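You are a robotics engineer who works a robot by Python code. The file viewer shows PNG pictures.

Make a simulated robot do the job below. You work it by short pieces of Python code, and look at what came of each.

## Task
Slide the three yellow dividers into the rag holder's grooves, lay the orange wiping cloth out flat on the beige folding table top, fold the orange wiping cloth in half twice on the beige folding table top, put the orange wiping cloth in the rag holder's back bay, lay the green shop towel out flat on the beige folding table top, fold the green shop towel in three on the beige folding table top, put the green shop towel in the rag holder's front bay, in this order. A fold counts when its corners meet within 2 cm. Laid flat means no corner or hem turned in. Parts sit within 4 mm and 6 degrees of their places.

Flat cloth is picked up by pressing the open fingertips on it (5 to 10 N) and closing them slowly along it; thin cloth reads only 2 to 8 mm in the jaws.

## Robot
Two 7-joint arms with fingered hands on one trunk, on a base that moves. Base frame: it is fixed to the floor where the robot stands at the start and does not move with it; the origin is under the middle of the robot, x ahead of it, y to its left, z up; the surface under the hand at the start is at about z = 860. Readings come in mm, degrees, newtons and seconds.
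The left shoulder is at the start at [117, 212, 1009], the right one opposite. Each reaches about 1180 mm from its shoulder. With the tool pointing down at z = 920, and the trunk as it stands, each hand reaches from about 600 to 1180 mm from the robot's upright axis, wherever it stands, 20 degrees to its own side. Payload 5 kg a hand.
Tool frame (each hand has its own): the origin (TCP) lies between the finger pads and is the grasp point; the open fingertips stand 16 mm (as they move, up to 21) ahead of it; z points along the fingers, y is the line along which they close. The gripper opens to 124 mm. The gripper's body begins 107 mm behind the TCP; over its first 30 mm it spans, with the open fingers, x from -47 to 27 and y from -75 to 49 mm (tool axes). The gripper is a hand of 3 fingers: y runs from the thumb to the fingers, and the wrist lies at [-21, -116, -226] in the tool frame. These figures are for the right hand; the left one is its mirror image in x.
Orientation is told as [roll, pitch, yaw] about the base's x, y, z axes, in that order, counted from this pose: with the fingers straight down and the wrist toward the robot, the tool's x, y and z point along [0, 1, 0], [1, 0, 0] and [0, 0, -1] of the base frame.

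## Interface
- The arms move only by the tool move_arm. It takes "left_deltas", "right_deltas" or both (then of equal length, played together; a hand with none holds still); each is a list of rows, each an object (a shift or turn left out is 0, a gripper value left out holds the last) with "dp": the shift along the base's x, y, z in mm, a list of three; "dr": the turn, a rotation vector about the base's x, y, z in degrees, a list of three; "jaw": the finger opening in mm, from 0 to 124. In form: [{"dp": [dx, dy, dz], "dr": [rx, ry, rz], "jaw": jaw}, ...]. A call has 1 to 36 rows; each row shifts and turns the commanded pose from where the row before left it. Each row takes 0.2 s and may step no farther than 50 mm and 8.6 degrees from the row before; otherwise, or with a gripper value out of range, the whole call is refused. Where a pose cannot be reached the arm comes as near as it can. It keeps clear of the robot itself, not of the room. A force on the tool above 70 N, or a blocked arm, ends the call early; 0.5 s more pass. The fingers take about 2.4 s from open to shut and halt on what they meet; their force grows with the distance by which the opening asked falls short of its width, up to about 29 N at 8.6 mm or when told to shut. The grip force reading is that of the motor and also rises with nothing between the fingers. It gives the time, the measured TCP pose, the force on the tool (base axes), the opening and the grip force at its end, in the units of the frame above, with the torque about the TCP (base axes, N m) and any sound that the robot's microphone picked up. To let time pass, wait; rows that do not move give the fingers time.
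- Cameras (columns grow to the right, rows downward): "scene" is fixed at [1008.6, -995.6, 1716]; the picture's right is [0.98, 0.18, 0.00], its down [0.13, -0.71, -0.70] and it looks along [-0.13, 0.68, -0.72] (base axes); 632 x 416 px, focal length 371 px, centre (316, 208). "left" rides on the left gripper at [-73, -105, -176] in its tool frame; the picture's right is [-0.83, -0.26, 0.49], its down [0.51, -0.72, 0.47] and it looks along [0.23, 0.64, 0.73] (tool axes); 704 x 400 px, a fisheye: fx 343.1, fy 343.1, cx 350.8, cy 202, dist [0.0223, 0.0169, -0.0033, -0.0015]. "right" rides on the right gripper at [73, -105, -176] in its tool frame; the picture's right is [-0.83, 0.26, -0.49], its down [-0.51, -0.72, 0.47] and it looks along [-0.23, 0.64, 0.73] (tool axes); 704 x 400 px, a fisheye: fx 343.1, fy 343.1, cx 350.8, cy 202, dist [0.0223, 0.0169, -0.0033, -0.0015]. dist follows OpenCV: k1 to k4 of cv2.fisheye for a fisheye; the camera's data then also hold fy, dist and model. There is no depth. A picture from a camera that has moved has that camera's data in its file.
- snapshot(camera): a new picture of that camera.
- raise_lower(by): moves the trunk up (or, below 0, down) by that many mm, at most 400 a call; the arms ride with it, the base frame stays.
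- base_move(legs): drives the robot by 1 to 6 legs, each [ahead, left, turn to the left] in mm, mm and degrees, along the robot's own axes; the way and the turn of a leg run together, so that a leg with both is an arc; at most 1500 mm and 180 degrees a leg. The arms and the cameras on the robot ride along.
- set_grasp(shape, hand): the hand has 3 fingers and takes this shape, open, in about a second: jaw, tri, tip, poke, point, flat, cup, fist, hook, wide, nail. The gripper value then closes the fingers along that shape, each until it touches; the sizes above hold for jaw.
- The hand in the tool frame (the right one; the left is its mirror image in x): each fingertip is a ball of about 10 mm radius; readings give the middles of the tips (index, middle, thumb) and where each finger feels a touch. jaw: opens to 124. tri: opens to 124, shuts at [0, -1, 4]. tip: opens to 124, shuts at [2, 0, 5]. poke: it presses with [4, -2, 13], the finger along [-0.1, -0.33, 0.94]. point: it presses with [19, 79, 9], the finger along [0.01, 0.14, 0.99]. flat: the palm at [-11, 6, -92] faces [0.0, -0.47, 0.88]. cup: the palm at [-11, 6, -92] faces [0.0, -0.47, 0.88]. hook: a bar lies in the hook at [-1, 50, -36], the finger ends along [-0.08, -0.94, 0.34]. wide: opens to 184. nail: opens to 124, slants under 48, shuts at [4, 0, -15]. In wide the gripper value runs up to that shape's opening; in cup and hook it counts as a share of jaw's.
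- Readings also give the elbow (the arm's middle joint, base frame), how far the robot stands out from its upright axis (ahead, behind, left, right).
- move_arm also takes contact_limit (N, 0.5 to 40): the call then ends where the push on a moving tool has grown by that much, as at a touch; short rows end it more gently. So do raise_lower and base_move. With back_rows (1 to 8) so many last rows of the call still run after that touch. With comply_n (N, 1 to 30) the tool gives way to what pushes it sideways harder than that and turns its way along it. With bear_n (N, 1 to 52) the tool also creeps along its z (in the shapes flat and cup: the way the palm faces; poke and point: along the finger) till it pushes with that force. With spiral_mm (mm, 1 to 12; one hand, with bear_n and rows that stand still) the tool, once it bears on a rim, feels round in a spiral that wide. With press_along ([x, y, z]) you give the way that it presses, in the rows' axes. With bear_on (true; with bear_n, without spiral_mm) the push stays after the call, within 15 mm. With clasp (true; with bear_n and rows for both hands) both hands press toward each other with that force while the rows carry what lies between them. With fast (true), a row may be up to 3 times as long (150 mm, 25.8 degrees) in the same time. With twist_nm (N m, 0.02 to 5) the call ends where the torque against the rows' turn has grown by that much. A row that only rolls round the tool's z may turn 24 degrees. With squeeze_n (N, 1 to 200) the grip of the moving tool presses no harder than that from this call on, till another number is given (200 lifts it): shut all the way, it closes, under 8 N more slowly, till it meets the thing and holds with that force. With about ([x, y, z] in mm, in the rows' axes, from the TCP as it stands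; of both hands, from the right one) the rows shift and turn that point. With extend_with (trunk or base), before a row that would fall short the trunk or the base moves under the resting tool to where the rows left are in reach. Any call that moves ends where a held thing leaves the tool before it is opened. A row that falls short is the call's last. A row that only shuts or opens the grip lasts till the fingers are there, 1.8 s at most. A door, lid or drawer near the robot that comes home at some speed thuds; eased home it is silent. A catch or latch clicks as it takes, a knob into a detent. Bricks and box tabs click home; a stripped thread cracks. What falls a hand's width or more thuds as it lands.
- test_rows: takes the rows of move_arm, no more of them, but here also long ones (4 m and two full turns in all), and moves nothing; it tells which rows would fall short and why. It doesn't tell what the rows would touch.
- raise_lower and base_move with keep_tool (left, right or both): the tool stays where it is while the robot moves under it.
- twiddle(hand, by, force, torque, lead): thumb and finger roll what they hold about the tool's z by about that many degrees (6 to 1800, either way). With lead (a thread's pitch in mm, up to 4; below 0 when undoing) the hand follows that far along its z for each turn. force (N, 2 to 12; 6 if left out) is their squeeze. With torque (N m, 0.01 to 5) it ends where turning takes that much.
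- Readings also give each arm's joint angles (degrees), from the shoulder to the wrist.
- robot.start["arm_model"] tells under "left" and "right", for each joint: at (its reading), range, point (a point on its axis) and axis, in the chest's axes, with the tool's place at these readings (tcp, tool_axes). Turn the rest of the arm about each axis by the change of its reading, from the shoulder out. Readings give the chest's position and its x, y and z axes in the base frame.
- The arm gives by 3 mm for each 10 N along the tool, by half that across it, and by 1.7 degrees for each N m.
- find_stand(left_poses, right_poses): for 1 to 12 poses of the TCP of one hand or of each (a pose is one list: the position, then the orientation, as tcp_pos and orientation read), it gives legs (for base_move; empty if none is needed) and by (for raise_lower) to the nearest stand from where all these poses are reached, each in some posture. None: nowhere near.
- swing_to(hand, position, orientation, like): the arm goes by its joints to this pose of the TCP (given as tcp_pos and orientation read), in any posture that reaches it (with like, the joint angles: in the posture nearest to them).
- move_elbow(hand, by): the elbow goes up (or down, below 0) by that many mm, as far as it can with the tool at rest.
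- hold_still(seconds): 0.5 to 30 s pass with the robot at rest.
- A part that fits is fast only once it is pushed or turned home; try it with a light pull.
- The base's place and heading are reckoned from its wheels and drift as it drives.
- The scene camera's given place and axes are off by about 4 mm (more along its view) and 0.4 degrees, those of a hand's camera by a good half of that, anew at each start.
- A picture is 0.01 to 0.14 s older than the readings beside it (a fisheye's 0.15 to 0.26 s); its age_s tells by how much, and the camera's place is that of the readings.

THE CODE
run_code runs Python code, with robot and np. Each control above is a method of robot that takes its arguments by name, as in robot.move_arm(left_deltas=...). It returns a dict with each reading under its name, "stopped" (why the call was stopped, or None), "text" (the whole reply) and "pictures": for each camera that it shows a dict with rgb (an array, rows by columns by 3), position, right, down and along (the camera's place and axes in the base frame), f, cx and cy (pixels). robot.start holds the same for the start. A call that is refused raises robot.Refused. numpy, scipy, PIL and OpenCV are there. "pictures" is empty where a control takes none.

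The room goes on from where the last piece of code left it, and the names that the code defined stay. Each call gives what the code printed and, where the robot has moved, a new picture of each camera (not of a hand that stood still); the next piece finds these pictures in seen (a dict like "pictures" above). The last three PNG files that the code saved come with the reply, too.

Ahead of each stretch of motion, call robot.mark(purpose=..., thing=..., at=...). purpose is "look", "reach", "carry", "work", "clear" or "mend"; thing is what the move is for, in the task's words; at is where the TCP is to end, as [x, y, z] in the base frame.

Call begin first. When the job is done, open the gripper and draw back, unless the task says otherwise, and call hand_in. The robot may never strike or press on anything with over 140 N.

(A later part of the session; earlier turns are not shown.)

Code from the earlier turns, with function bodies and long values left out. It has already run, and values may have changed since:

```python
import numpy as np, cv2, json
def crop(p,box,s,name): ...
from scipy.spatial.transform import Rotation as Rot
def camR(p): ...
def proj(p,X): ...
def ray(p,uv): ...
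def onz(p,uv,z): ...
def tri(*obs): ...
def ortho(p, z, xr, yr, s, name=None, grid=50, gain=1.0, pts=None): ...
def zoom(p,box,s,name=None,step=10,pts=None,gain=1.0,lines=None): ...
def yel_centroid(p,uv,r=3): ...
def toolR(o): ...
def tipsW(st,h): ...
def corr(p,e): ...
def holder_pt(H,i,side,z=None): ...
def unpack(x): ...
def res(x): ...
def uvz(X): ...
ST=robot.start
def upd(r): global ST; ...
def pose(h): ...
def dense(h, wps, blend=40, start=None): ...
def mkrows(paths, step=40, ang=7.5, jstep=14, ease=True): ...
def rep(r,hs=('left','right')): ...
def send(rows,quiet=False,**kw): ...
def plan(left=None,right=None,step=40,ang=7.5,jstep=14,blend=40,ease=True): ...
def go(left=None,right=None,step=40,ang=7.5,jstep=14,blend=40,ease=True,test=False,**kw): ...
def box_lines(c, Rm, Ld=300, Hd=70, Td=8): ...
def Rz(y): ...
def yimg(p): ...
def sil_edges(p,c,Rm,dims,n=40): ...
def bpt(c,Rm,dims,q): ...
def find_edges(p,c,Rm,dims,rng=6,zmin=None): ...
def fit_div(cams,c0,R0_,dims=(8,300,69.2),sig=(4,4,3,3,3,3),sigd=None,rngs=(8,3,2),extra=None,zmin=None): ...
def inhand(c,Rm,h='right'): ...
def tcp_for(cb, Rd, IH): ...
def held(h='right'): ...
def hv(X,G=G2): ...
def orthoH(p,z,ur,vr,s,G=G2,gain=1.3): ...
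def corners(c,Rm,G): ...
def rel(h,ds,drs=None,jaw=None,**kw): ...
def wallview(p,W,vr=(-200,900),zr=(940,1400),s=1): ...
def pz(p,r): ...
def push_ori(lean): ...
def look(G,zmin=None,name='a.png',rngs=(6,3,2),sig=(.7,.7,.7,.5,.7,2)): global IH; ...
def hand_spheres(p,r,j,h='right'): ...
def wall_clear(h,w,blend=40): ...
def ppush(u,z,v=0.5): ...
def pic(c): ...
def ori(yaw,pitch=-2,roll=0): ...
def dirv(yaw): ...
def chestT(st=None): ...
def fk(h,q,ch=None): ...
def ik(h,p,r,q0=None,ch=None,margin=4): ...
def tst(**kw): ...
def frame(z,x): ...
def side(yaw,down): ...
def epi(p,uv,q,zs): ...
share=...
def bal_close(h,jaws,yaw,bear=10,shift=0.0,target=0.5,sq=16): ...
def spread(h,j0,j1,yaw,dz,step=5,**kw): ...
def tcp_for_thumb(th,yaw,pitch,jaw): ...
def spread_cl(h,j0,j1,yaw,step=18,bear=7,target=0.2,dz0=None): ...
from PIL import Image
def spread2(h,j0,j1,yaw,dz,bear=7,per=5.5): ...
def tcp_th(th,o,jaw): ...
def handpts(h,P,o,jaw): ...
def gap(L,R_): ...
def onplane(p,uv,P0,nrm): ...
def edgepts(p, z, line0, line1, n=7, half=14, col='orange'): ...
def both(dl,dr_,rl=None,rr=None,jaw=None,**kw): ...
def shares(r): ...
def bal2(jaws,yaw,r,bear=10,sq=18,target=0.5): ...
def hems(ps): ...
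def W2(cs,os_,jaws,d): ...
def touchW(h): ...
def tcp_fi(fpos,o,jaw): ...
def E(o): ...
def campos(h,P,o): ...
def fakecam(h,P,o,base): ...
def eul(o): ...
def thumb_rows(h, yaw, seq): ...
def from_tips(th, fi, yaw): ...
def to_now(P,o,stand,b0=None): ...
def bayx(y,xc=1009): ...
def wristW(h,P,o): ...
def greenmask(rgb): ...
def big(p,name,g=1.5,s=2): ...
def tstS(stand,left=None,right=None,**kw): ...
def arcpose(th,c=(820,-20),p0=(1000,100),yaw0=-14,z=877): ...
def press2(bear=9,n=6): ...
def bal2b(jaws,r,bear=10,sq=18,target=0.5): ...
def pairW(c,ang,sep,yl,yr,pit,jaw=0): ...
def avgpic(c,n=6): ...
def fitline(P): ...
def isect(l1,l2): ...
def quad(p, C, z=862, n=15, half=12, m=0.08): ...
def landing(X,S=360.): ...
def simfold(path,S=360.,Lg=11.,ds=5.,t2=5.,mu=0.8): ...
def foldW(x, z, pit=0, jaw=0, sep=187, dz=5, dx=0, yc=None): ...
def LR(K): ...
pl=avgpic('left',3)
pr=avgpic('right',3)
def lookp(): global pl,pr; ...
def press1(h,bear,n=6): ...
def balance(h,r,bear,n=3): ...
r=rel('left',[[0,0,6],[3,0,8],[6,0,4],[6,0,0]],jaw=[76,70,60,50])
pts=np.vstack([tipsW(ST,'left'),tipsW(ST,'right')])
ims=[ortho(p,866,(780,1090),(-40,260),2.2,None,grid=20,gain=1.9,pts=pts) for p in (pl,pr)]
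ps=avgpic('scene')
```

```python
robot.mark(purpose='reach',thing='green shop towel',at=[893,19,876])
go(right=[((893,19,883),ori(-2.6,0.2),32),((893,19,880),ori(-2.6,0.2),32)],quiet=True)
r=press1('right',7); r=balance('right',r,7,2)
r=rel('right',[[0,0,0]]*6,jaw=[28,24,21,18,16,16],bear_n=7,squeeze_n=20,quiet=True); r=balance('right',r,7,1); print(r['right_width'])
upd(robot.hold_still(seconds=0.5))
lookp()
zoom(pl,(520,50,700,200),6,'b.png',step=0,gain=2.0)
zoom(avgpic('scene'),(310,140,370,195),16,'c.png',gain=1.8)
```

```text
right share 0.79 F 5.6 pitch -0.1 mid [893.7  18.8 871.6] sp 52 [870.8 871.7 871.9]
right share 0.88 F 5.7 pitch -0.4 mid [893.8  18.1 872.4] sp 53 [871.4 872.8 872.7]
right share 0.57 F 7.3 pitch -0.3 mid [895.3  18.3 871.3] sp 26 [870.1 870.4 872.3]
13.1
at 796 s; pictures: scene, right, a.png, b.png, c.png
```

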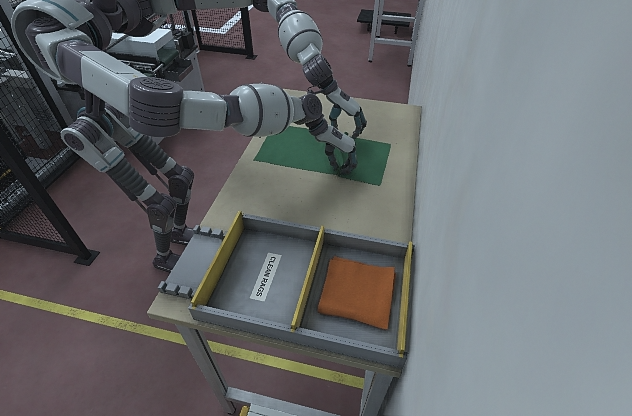

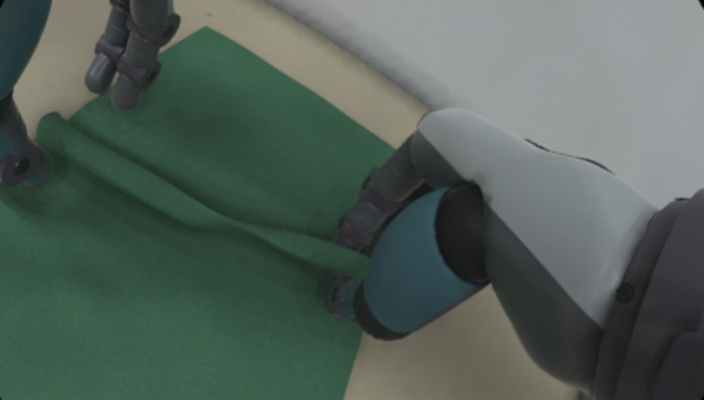

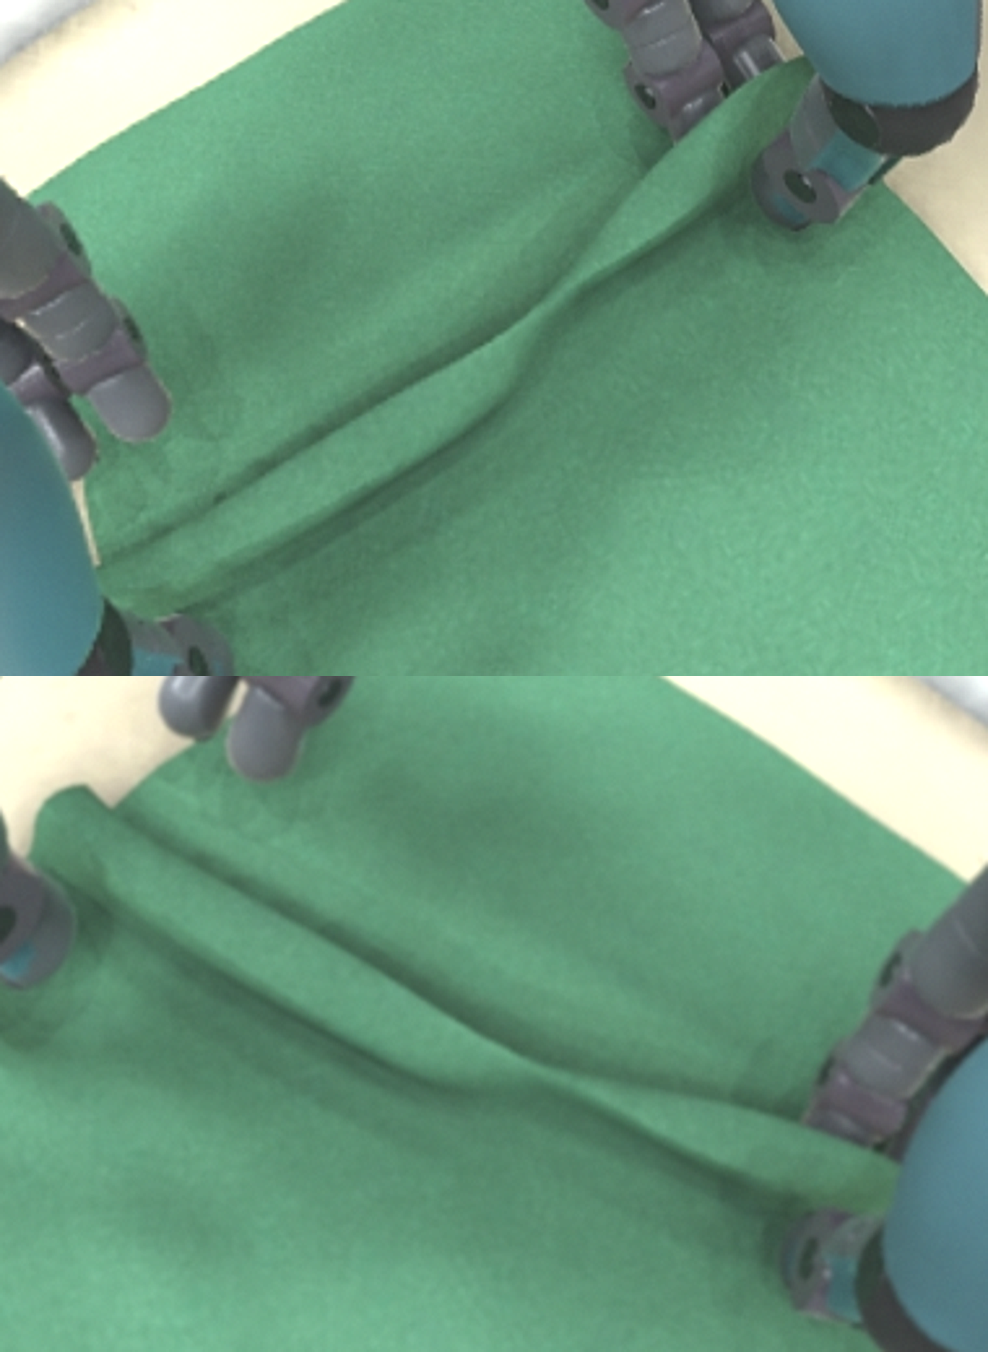

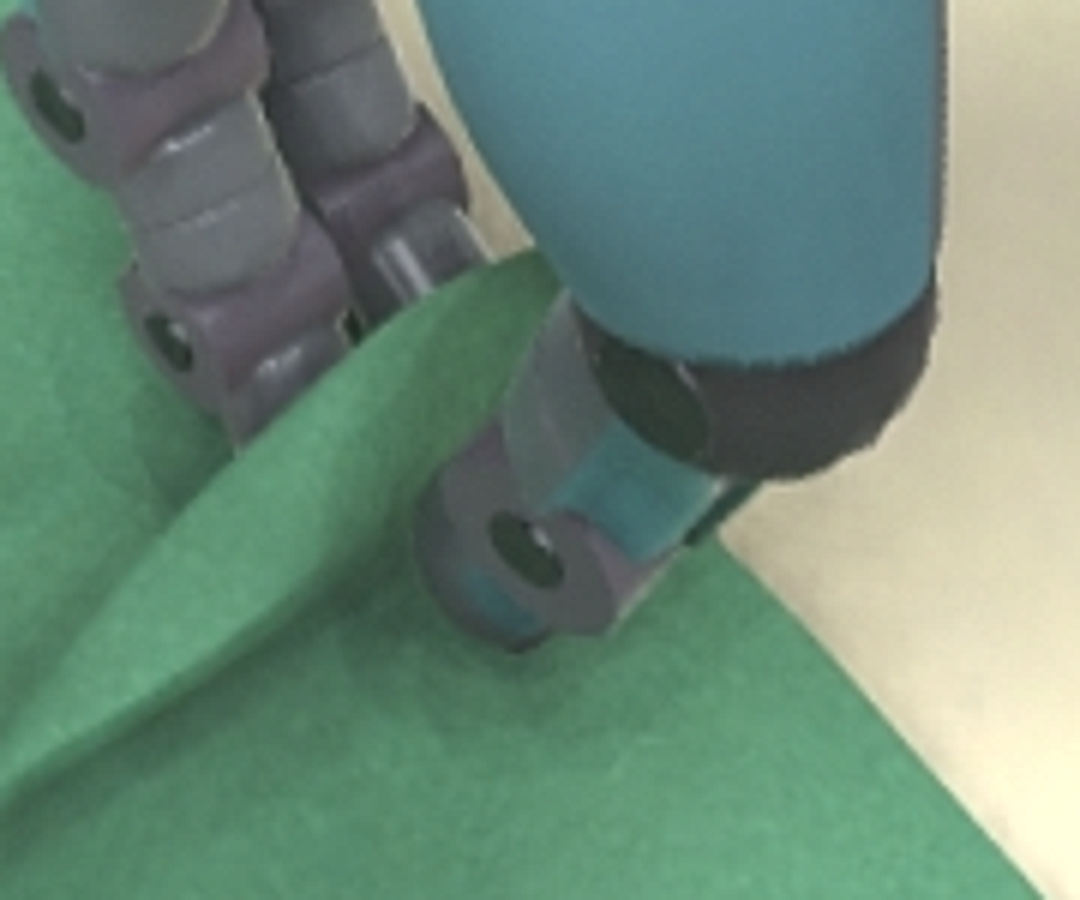

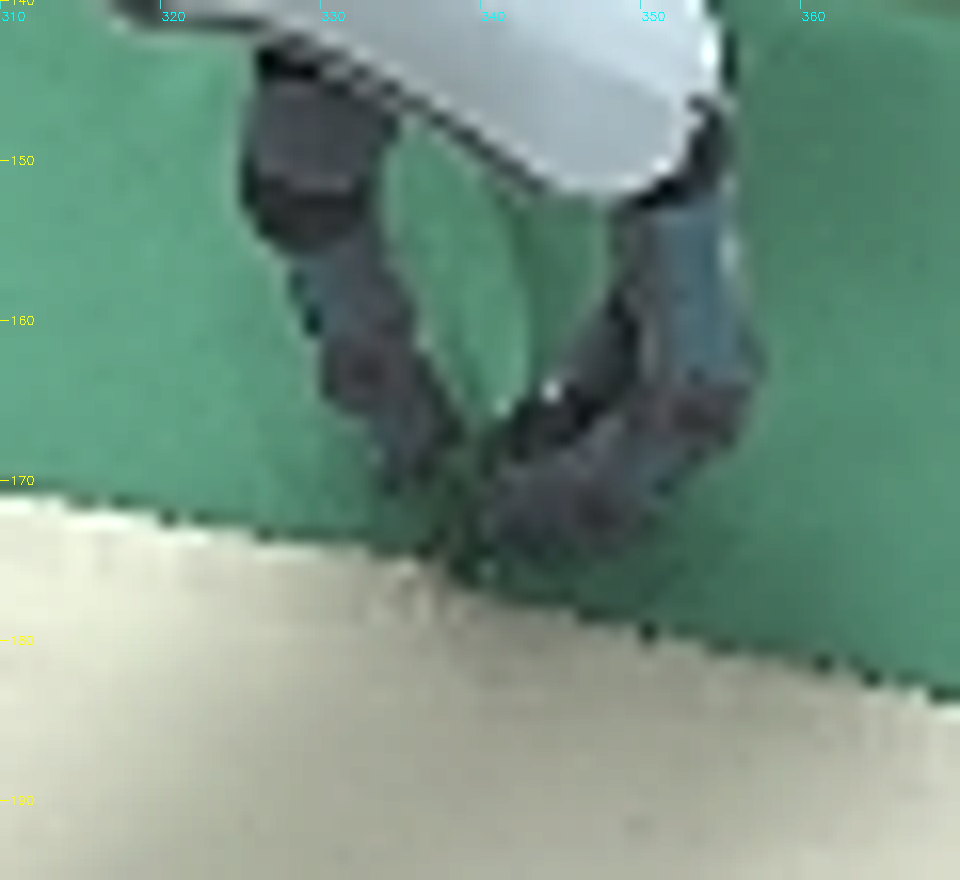

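```python
r=rel('right',[[0,0,0]]*5,jaw=[12,8,4,0,0],bear_n=5,squeeze_n=18,quiet=True); r=balance('right',r,5,1); print(r['right_width'],r['right_grasp_force'])
r=rel('right',[[0,0,4],[0,0,5]],squeeze_n=18)
upd(robot.hold_still(seconds=0.5))
lookp()
zoom(pl,(520,50,700,200),6,'c.png',step=0,gain=2.0)
pts=np.vstack([tipsW(ST,'left'),tipsW(ST,'right')]); print(pts.round(1))
ims=[ortho(p,866,(780,1090),(-40,260),2.2,None,grid=20,gain=1.9,pts=pts) for p in (pl,pr)]
Image.fromarray(np.hstack(ims)).save('b.png')
for p in (pl,pr): print(p['cam'],'far',edgepts(p,862,(1040,-8),(1058,205),n=6,half=16,col='green').round(1).tolist())
ps=avgpic('scene'); print('near (scene)',edgepts(ps,862,(596,190),(586,20),n=6,half=18,col='green').round(1).tolist())
```

```text
right share 1.08 F 5.5 pitch -0.3 mid [897.   18.5 870.8] sp 21 [869.4 869.9 871.9]
7.8 18.3
right [894.8, 17.9, 881.6] [0.0, -0.2, -2.7] F [0.2, -0.4, 0.1] T [-0.02, 0.01, -0.01] w 8.0 g 17.8
  | right joints allow a turn about the tool's z of: [120.0, -30.0] / stops so far: 1
[[924.2 195.7 888.1]
 [925.4 219.6 888.3]
 [854.6 206.9 888.4]
 [906.3  25.5 879. ]
 [905.7   1.9 876.4]
 [886.2  19.5 879.7]]
left far [[1038.5, -7.9], [1042.6, 34.7], [1049.7, 77.0], [1053.3, 119.6], [1059.4, 162.0]]
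right far [[1042.1, 34.7], [1048.9, 77.1], [1052.8, 119.6], [1058.9, 162.0], [1061.2, 204.7]]
near (scene) [[593.0, 156.1], [590.8, 122.1], [590.5, 88.0], [589.2, 53.9], [585.3, 20.0]]
at 799 s; pictures: scene, right, a.png, c.png, b.png
```

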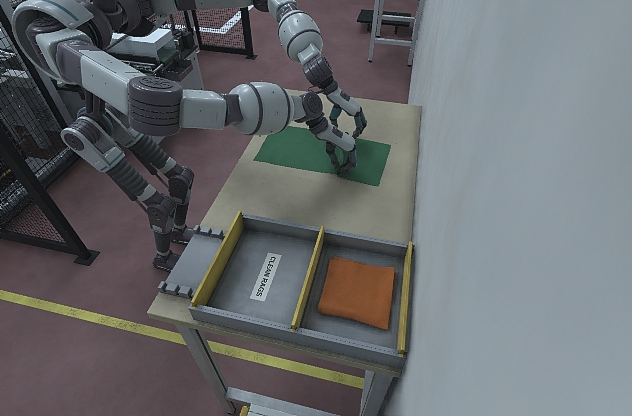

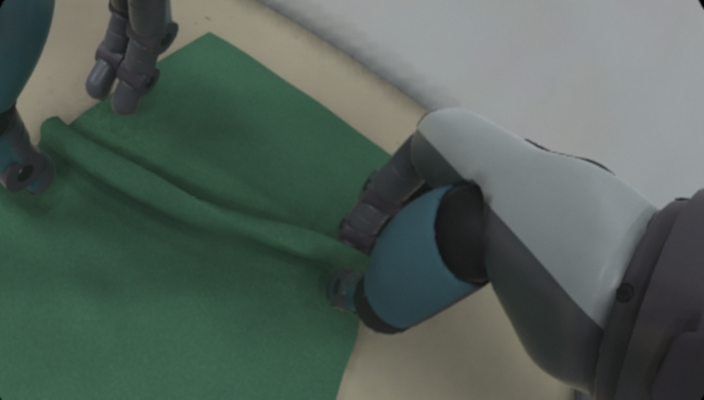

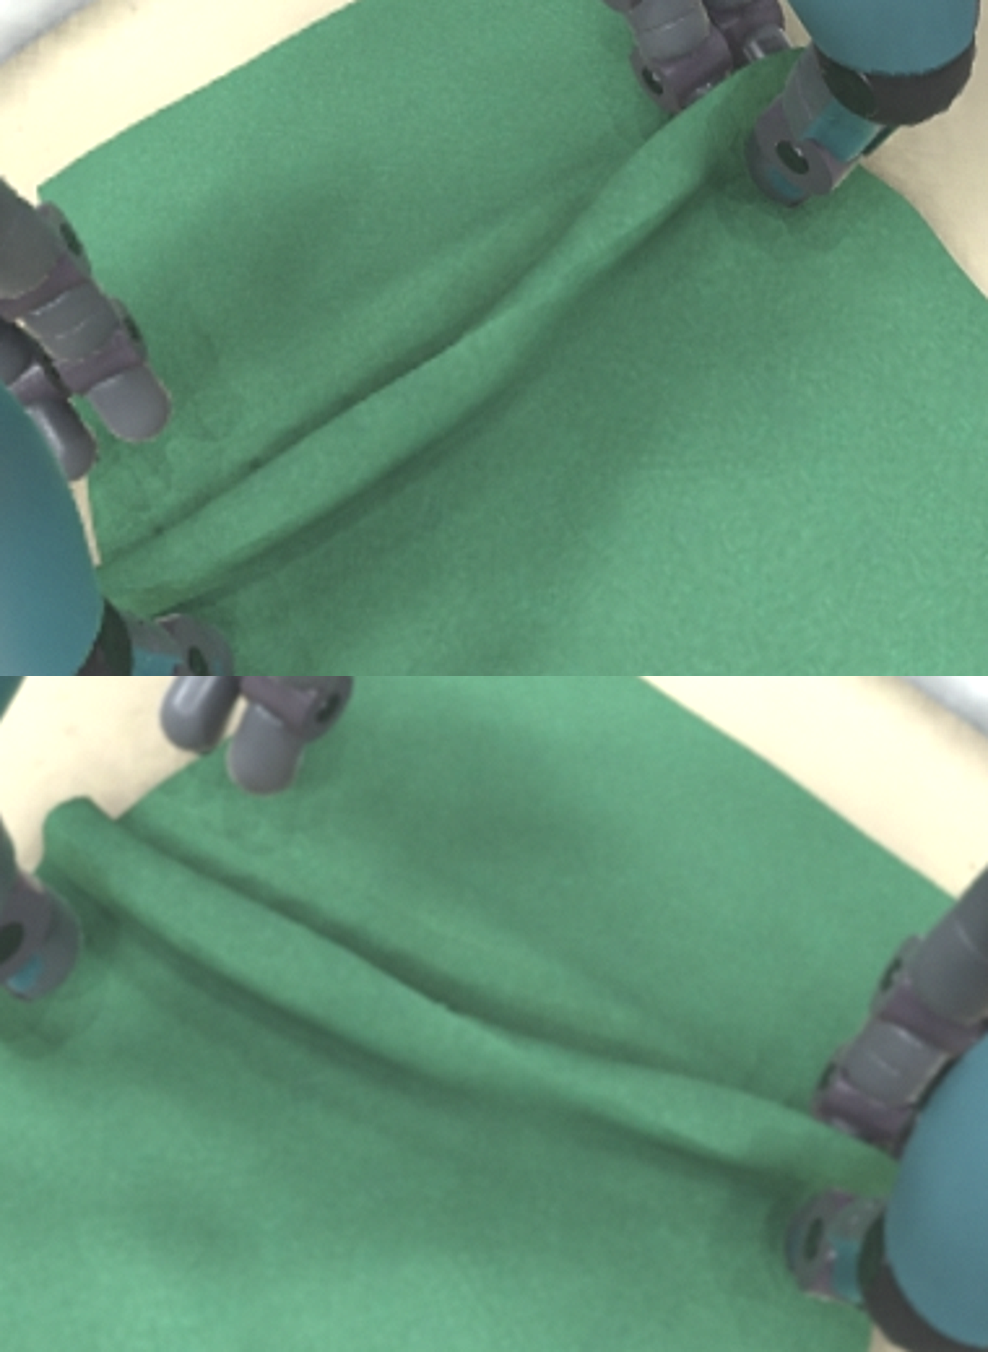

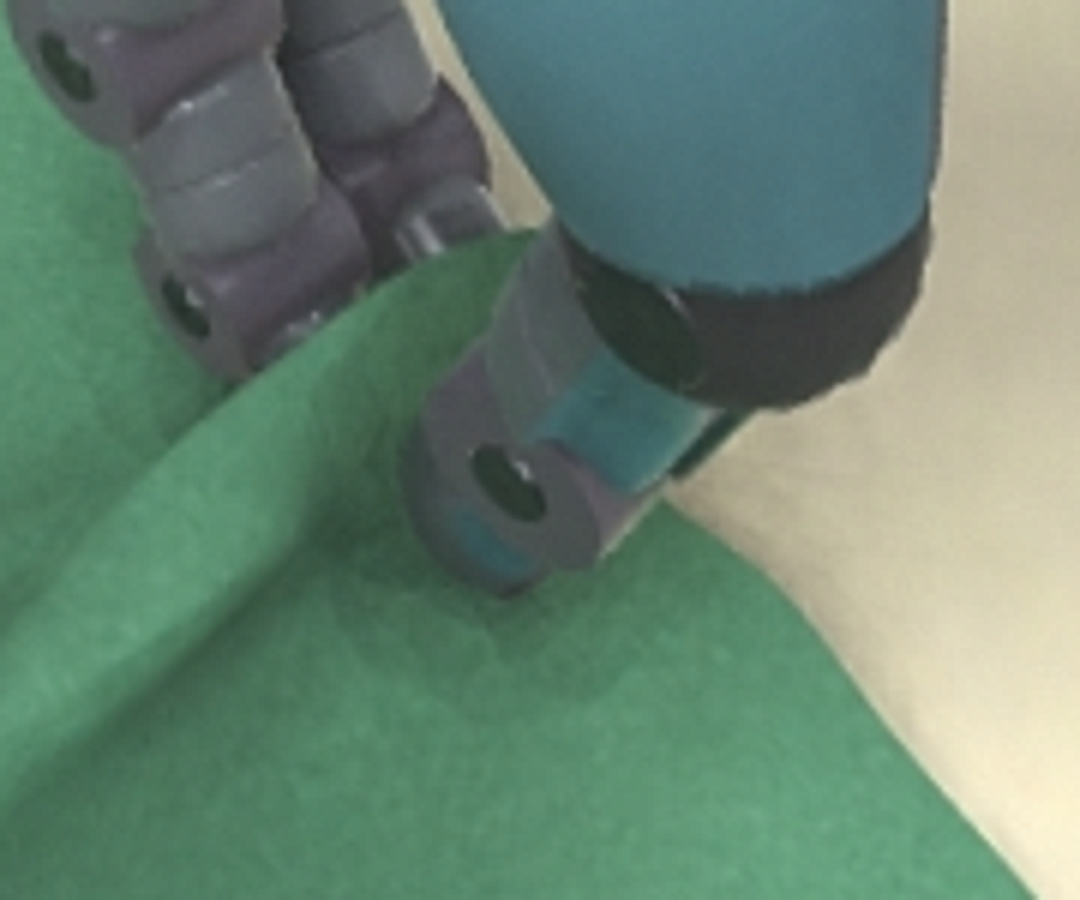

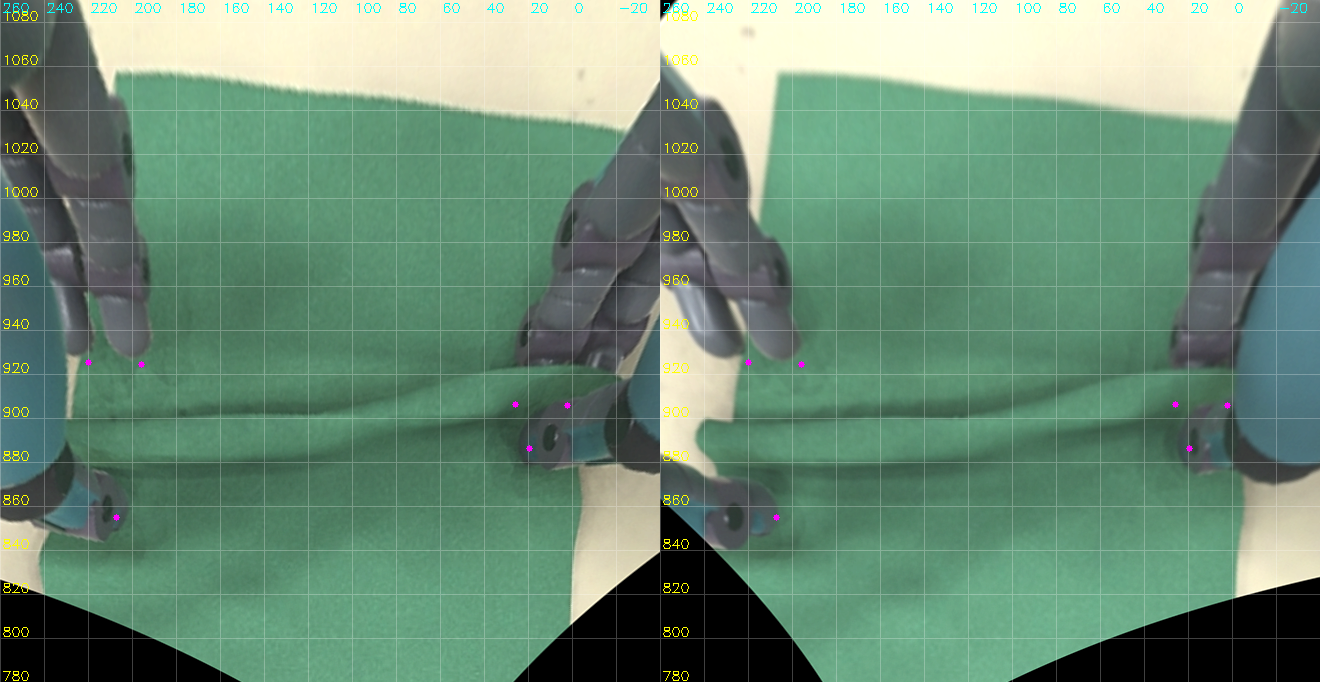

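```python
robot.mark(purpose='mend',thing='green shop towel',at=[862,204,876])
go(left=[((890,202,881),ori(-4,-0.4),50)],quiet=True)
r=press1('left',4.5); r=balance('left',r,4.5,1)
r=rel('left',[[-2.4,0.2,0]]*12+[[0,0,0]],jaw=list(np.linspace(50,106,13)[1:])+[106],bear_n=4.5,quiet=True); r=balance('left',r,4.5,1); print(tipsW(ST,'left').round(1))
r=rel('left',[[0,0,8],[2,0,12],[4,0,8],[5,0,0],[5,0,0],[4,0,0],[2,0,0]],jaw=[106,100,86,70,54,38,26])
upd(robot.hold_still(seconds=0.6))
lookp()
zoom(pr,(20,60,260,260),5,'c.png',step=0,gain=2.0)
pts=np.vstack([tipsW(ST,'left'),tipsW(ST,'right')]); print(pts.round(1))
ims=[ortho(p,864,(760,1090),(-40,260),2.2,None,grid=20,gain=1.9,pts=pts) for p in (pl,pr)]
Image.fromarray(np.hstack(ims)).save('b.png')
for p in (pl,pr): print(p['cam'],'far',edgepts(p,862,(1040,-8),(1058,200),n=6,half=16,col='green').round(1).tolist())
ps=avgpic('scene'); print('near (scene)',edgepts(ps,862,(590,190),(586,20),n=6,half=18,col='green').round(1).tolist())
```

```text
left share 0.14 F 4.2 pitch -0.3 mid [885.6 203.8 873.2] sp 70 [872.5 872.  874.2]
left share 0.35 F 5.6 pitch -0.5 mid [858.6 203.7 871.4] sp 127 [871.6 871.4 871.2]
[[921.7 188.3 871.6]
 [922.8 213.9 871.4]
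 [795.  206.4 871.2]]
left [879.3, 204.2, 900.7] [-0.2, -0.4, -4.1] F [-0.2, 0.5, -0.5] T [-0.01, 0.0, 0.0] w 41.9 g 0.1
  | left joints allow a turn about the tool's z of: [130.0, -50.0] / stops so far: 1
[[898.8 195.1 897.3]
 [902.7 218.2 895.4]
 [856.9 206.  897.8]
 [906.5  25.7 876. ]
 [904.    2.8 877.5]
 [887.6  20.1 878.3]]
left far [[1031.1, 34.7], [1040.5, 75.8], [1047.6, 117.1], [1057.1, 158.2]]
right far [[1031.9, 34.6], [1041.2, 75.7], [1048.1, 117.0], [1057.4, 158.1], [1052.0, 200.5]]
near (scene) [[592.9, 155.9], [592.1, 121.9], [592.1, 87.9], [590.3, 53.9], [588.2, 19.9]]
at 808 s; pictures: scene, left, a.png, c.png, b.png
```

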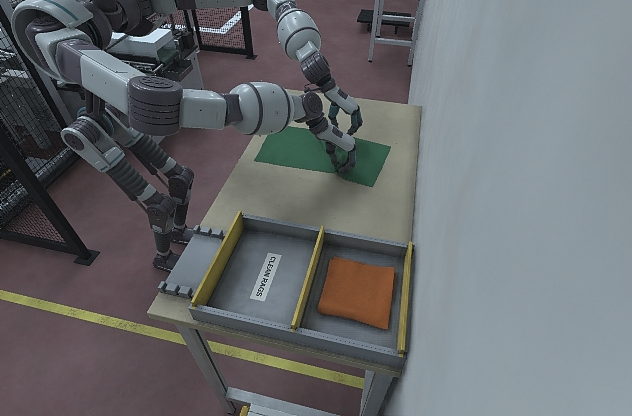

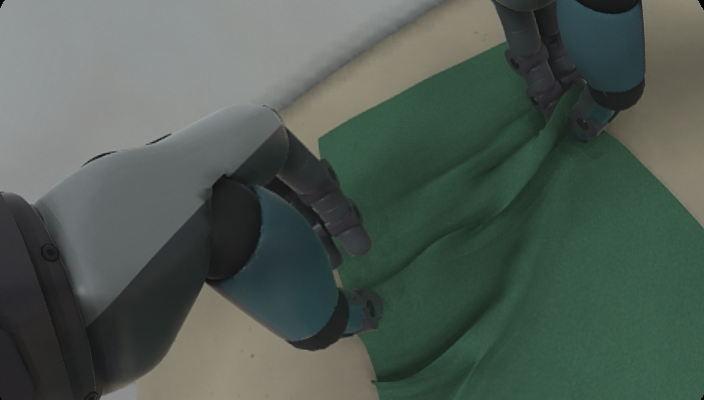

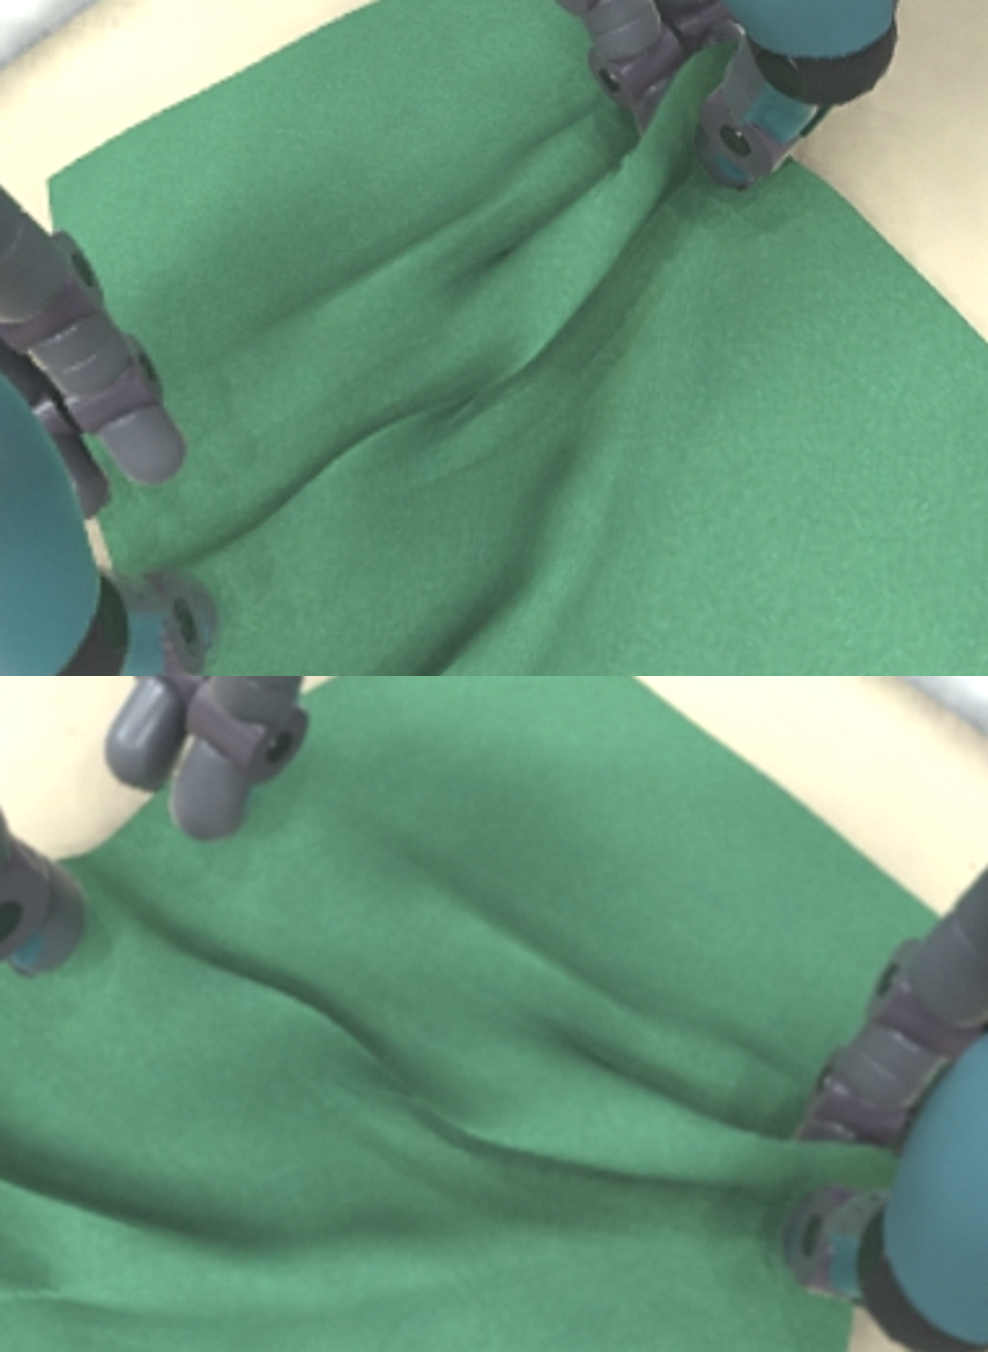

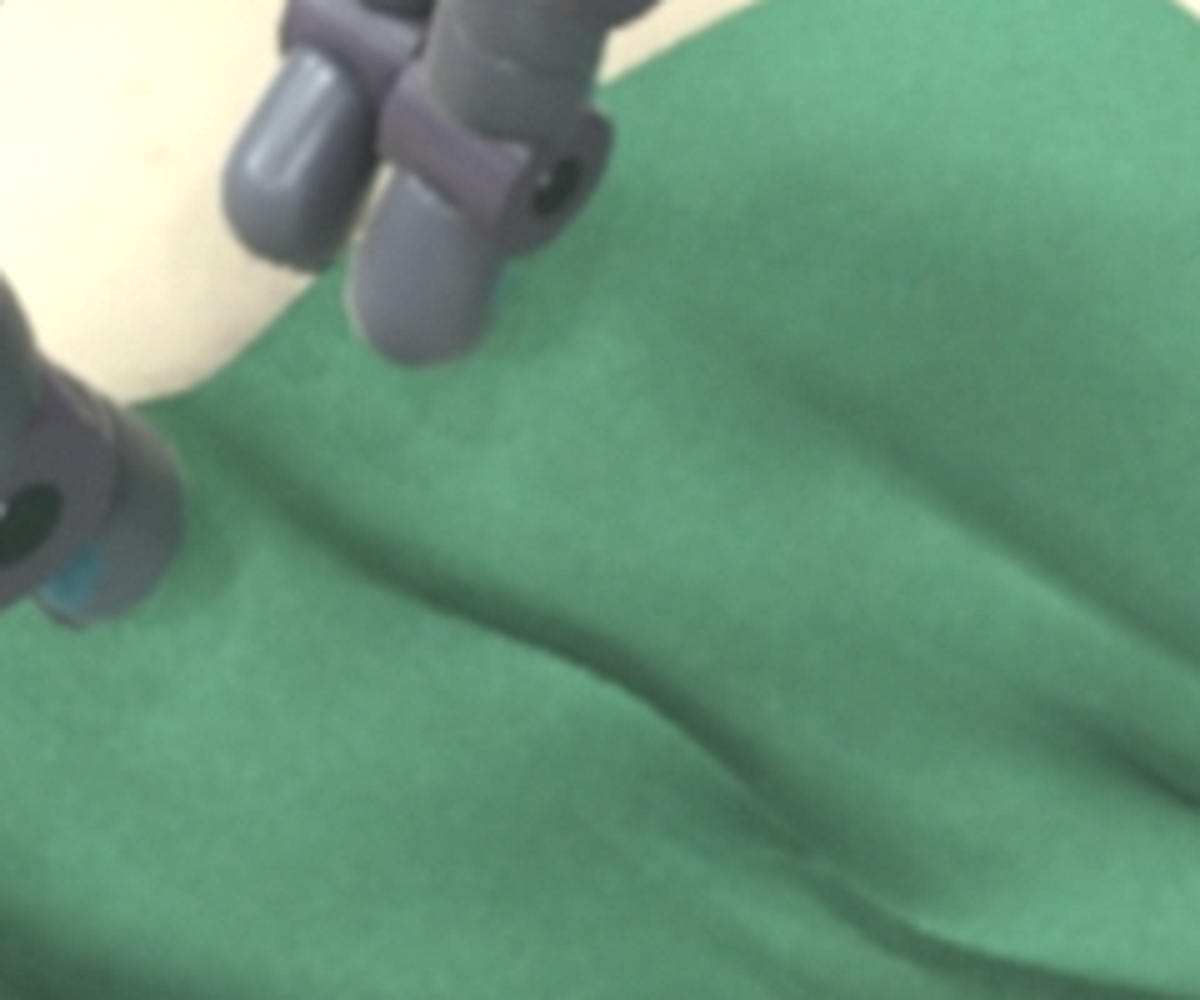

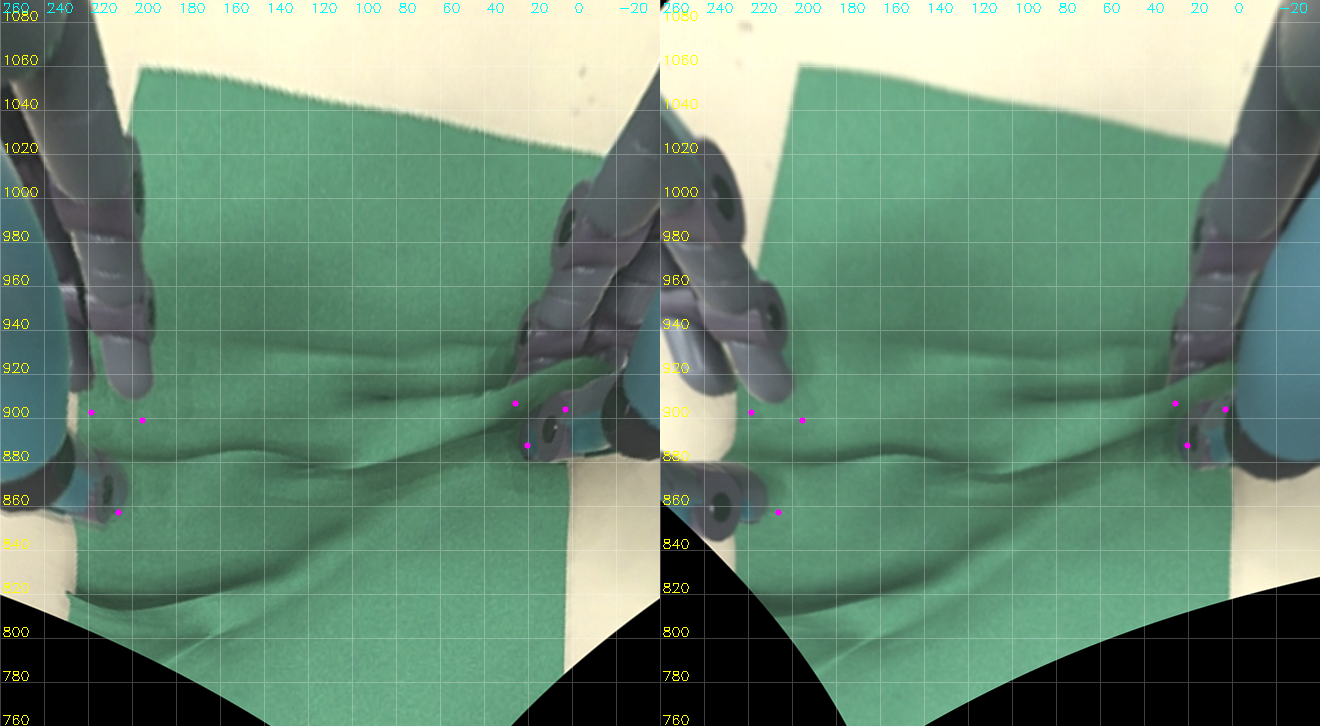

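```python
robot.mark(purpose='reach',thing='green shop towel',at=[887,199,876])
go(left=[((887,199,881),ori(-5,-0.5),22)],quiet=True)
r=press1('left',7); r=balance('left',r,7,4); print(r['left_width'])
s=share(r,'left')[0]
if 0.2<s<0.8:
    r=rel('left',[[0,0,0]]*5,jaw=[19,16,13,11,11],bear_n=7,squeeze_n=18,quiet=True); r=balance('left',r,7,1); print(r['left_width'])
upd(robot.hold_still(seconds=0.5))
lookp()
zoom(pr,(20,80,180,220),7,'c.png',step=0,gain=2.0)
```

```text
left share 0.18 F 7.2 pitch -0.3 mid [888.4 199.7 871.9] sp 42 [871.7 870.8 872.5]
left share 0.08 F 7.3 pitch 0.2 mid [888.3 199.4 871.5] sp 43 [871.7 870.9 871.8]
left share 0.98 F 6.8 pitch 0.4 mid [887.8 198.8 873.3] sp 42 [872.9 872.6 873.9]
left share 0.08 F 6.2 pitch -0.3 mid [887.1 199.  870.9] sp 39 [870.4 870.3 871.4]
23.0
at 815 s; pictures: scene, left, a.png, c.png
```

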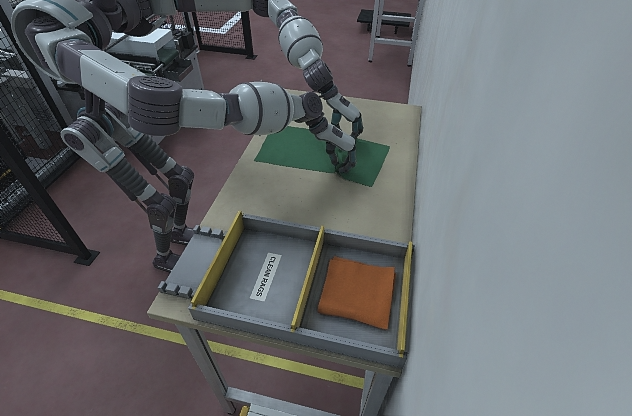

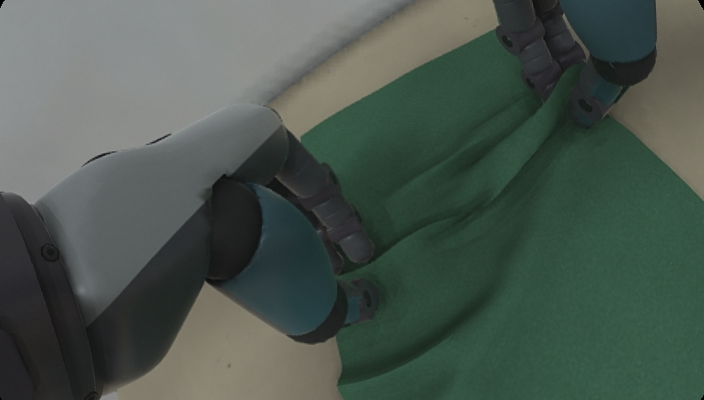

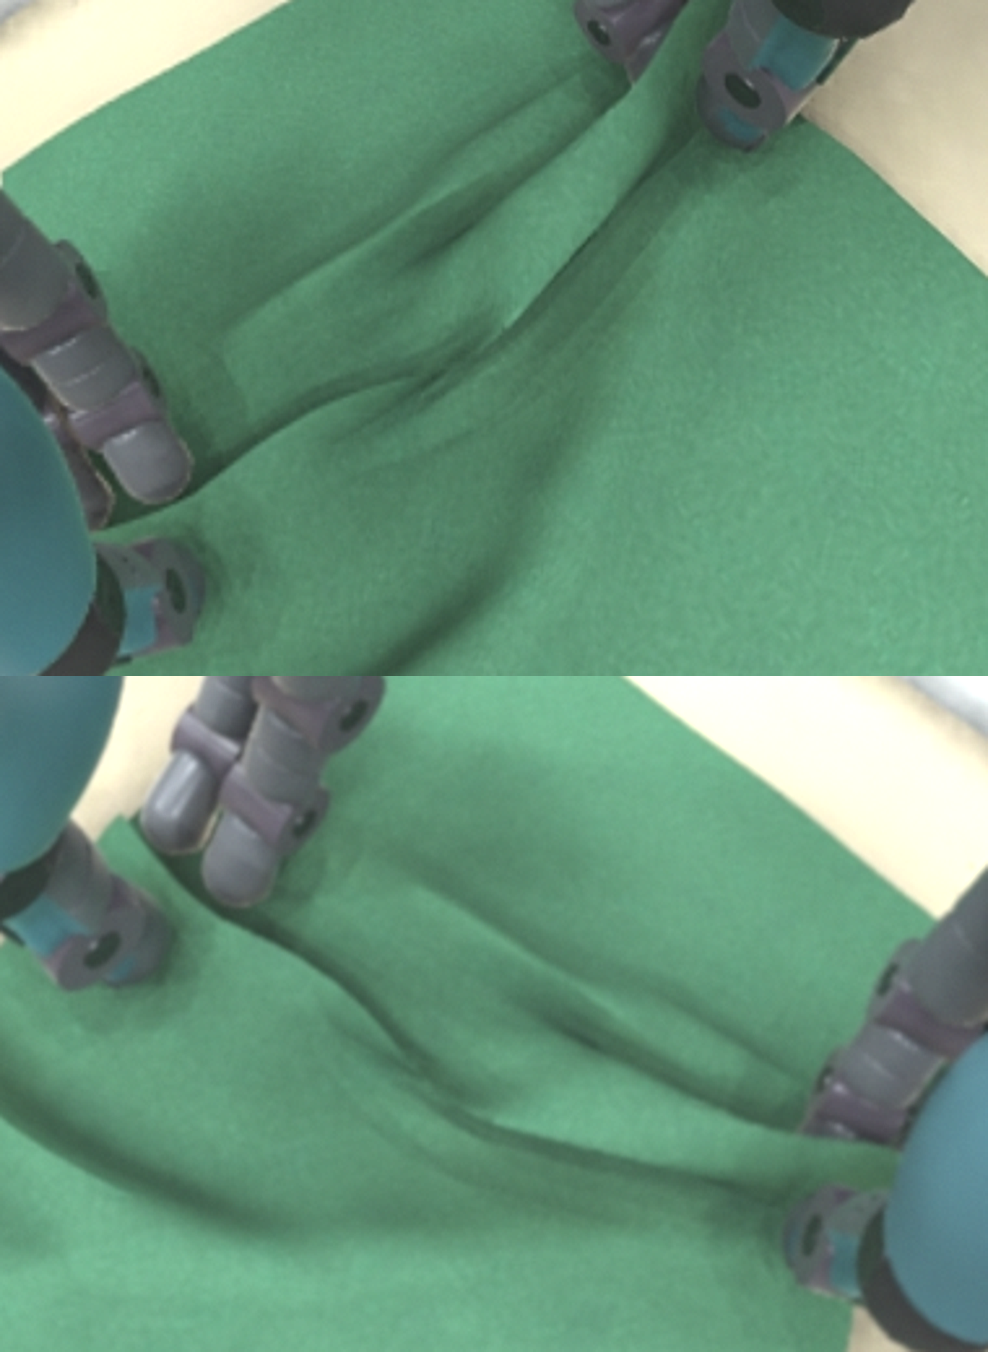

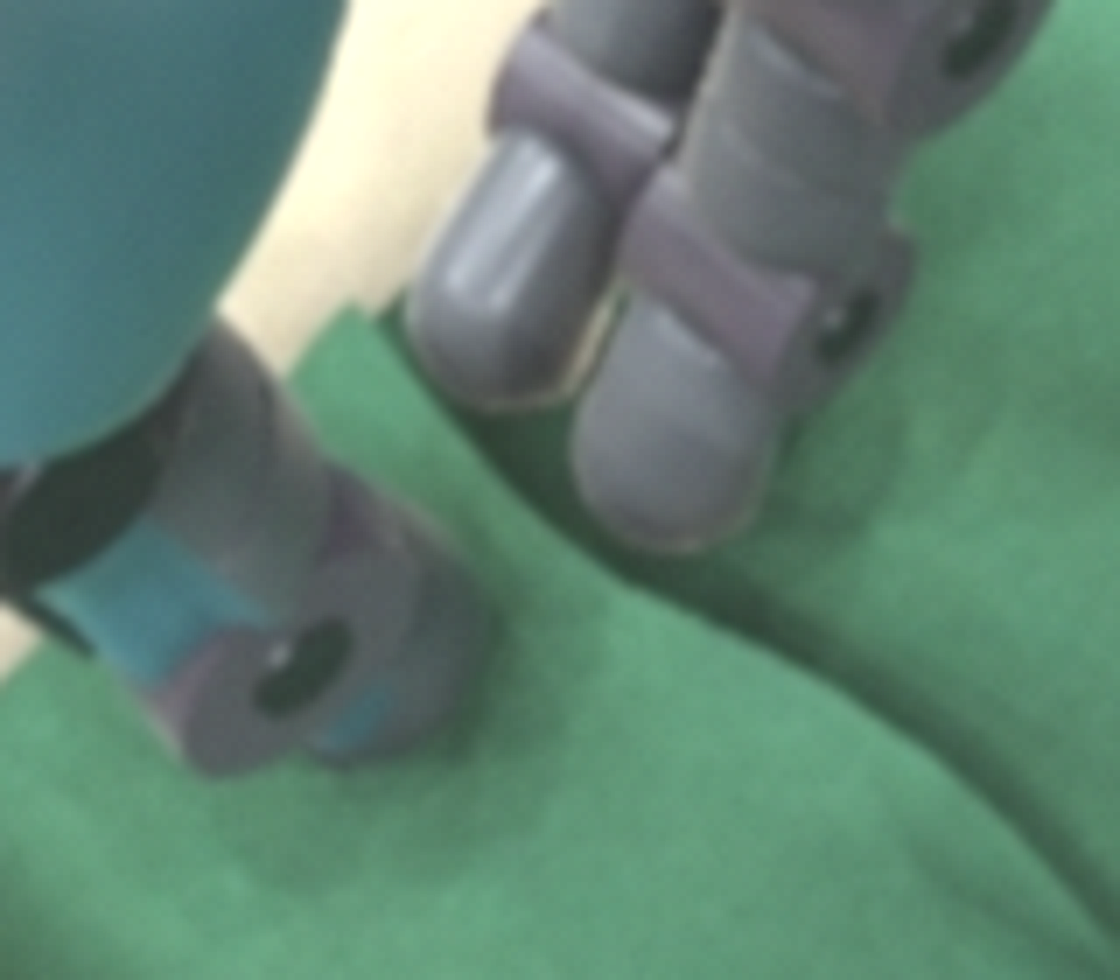

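```python
nn=Rot.from_euler('z',-5,degrees=True).apply([0,1,0])
r=rel('left',[[0,0,0]]*6,drs=[nn*0.4]+[[0,0,0]]*5,jaw=[20,17,14,11,9,9],bear_n=8,squeeze_n=18,quiet=True); r=balance('left',r,8,1); print(r['left_width'],r['left_grasp_force'])
upd(robot.hold_still(seconds=0.5))
lookp()
zoom(pr,(20,80,180,220),7,'c.png',step=0,gain=2.0)
for p in (pl,pr): print(p['cam'],'far',edgepts(p,862,(1030,40),(1050,185),n=6,half=16,col='green').round(1).tolist())
```

```text
left share 0.62 F 7.4 pitch 0.1 mid [890.  199.3 872.1] sp 20 [870.9 871.4 873.1]
8.1 4.0
left far [[1028.3, 40.2], [1034.7, 68.9], [1039.2, 97.8], [1043.2, 126.8], [1048.7, 155.6], [1051.5, 184.8]]
right far [[1027.8, 40.3], [1034.2, 69.0], [1038.5, 97.9], [1042.7, 126.9], [1048.0, 155.7], [1050.7, 184.9]]
at 819 s; pictures: scene, left, a.png, c.png
```

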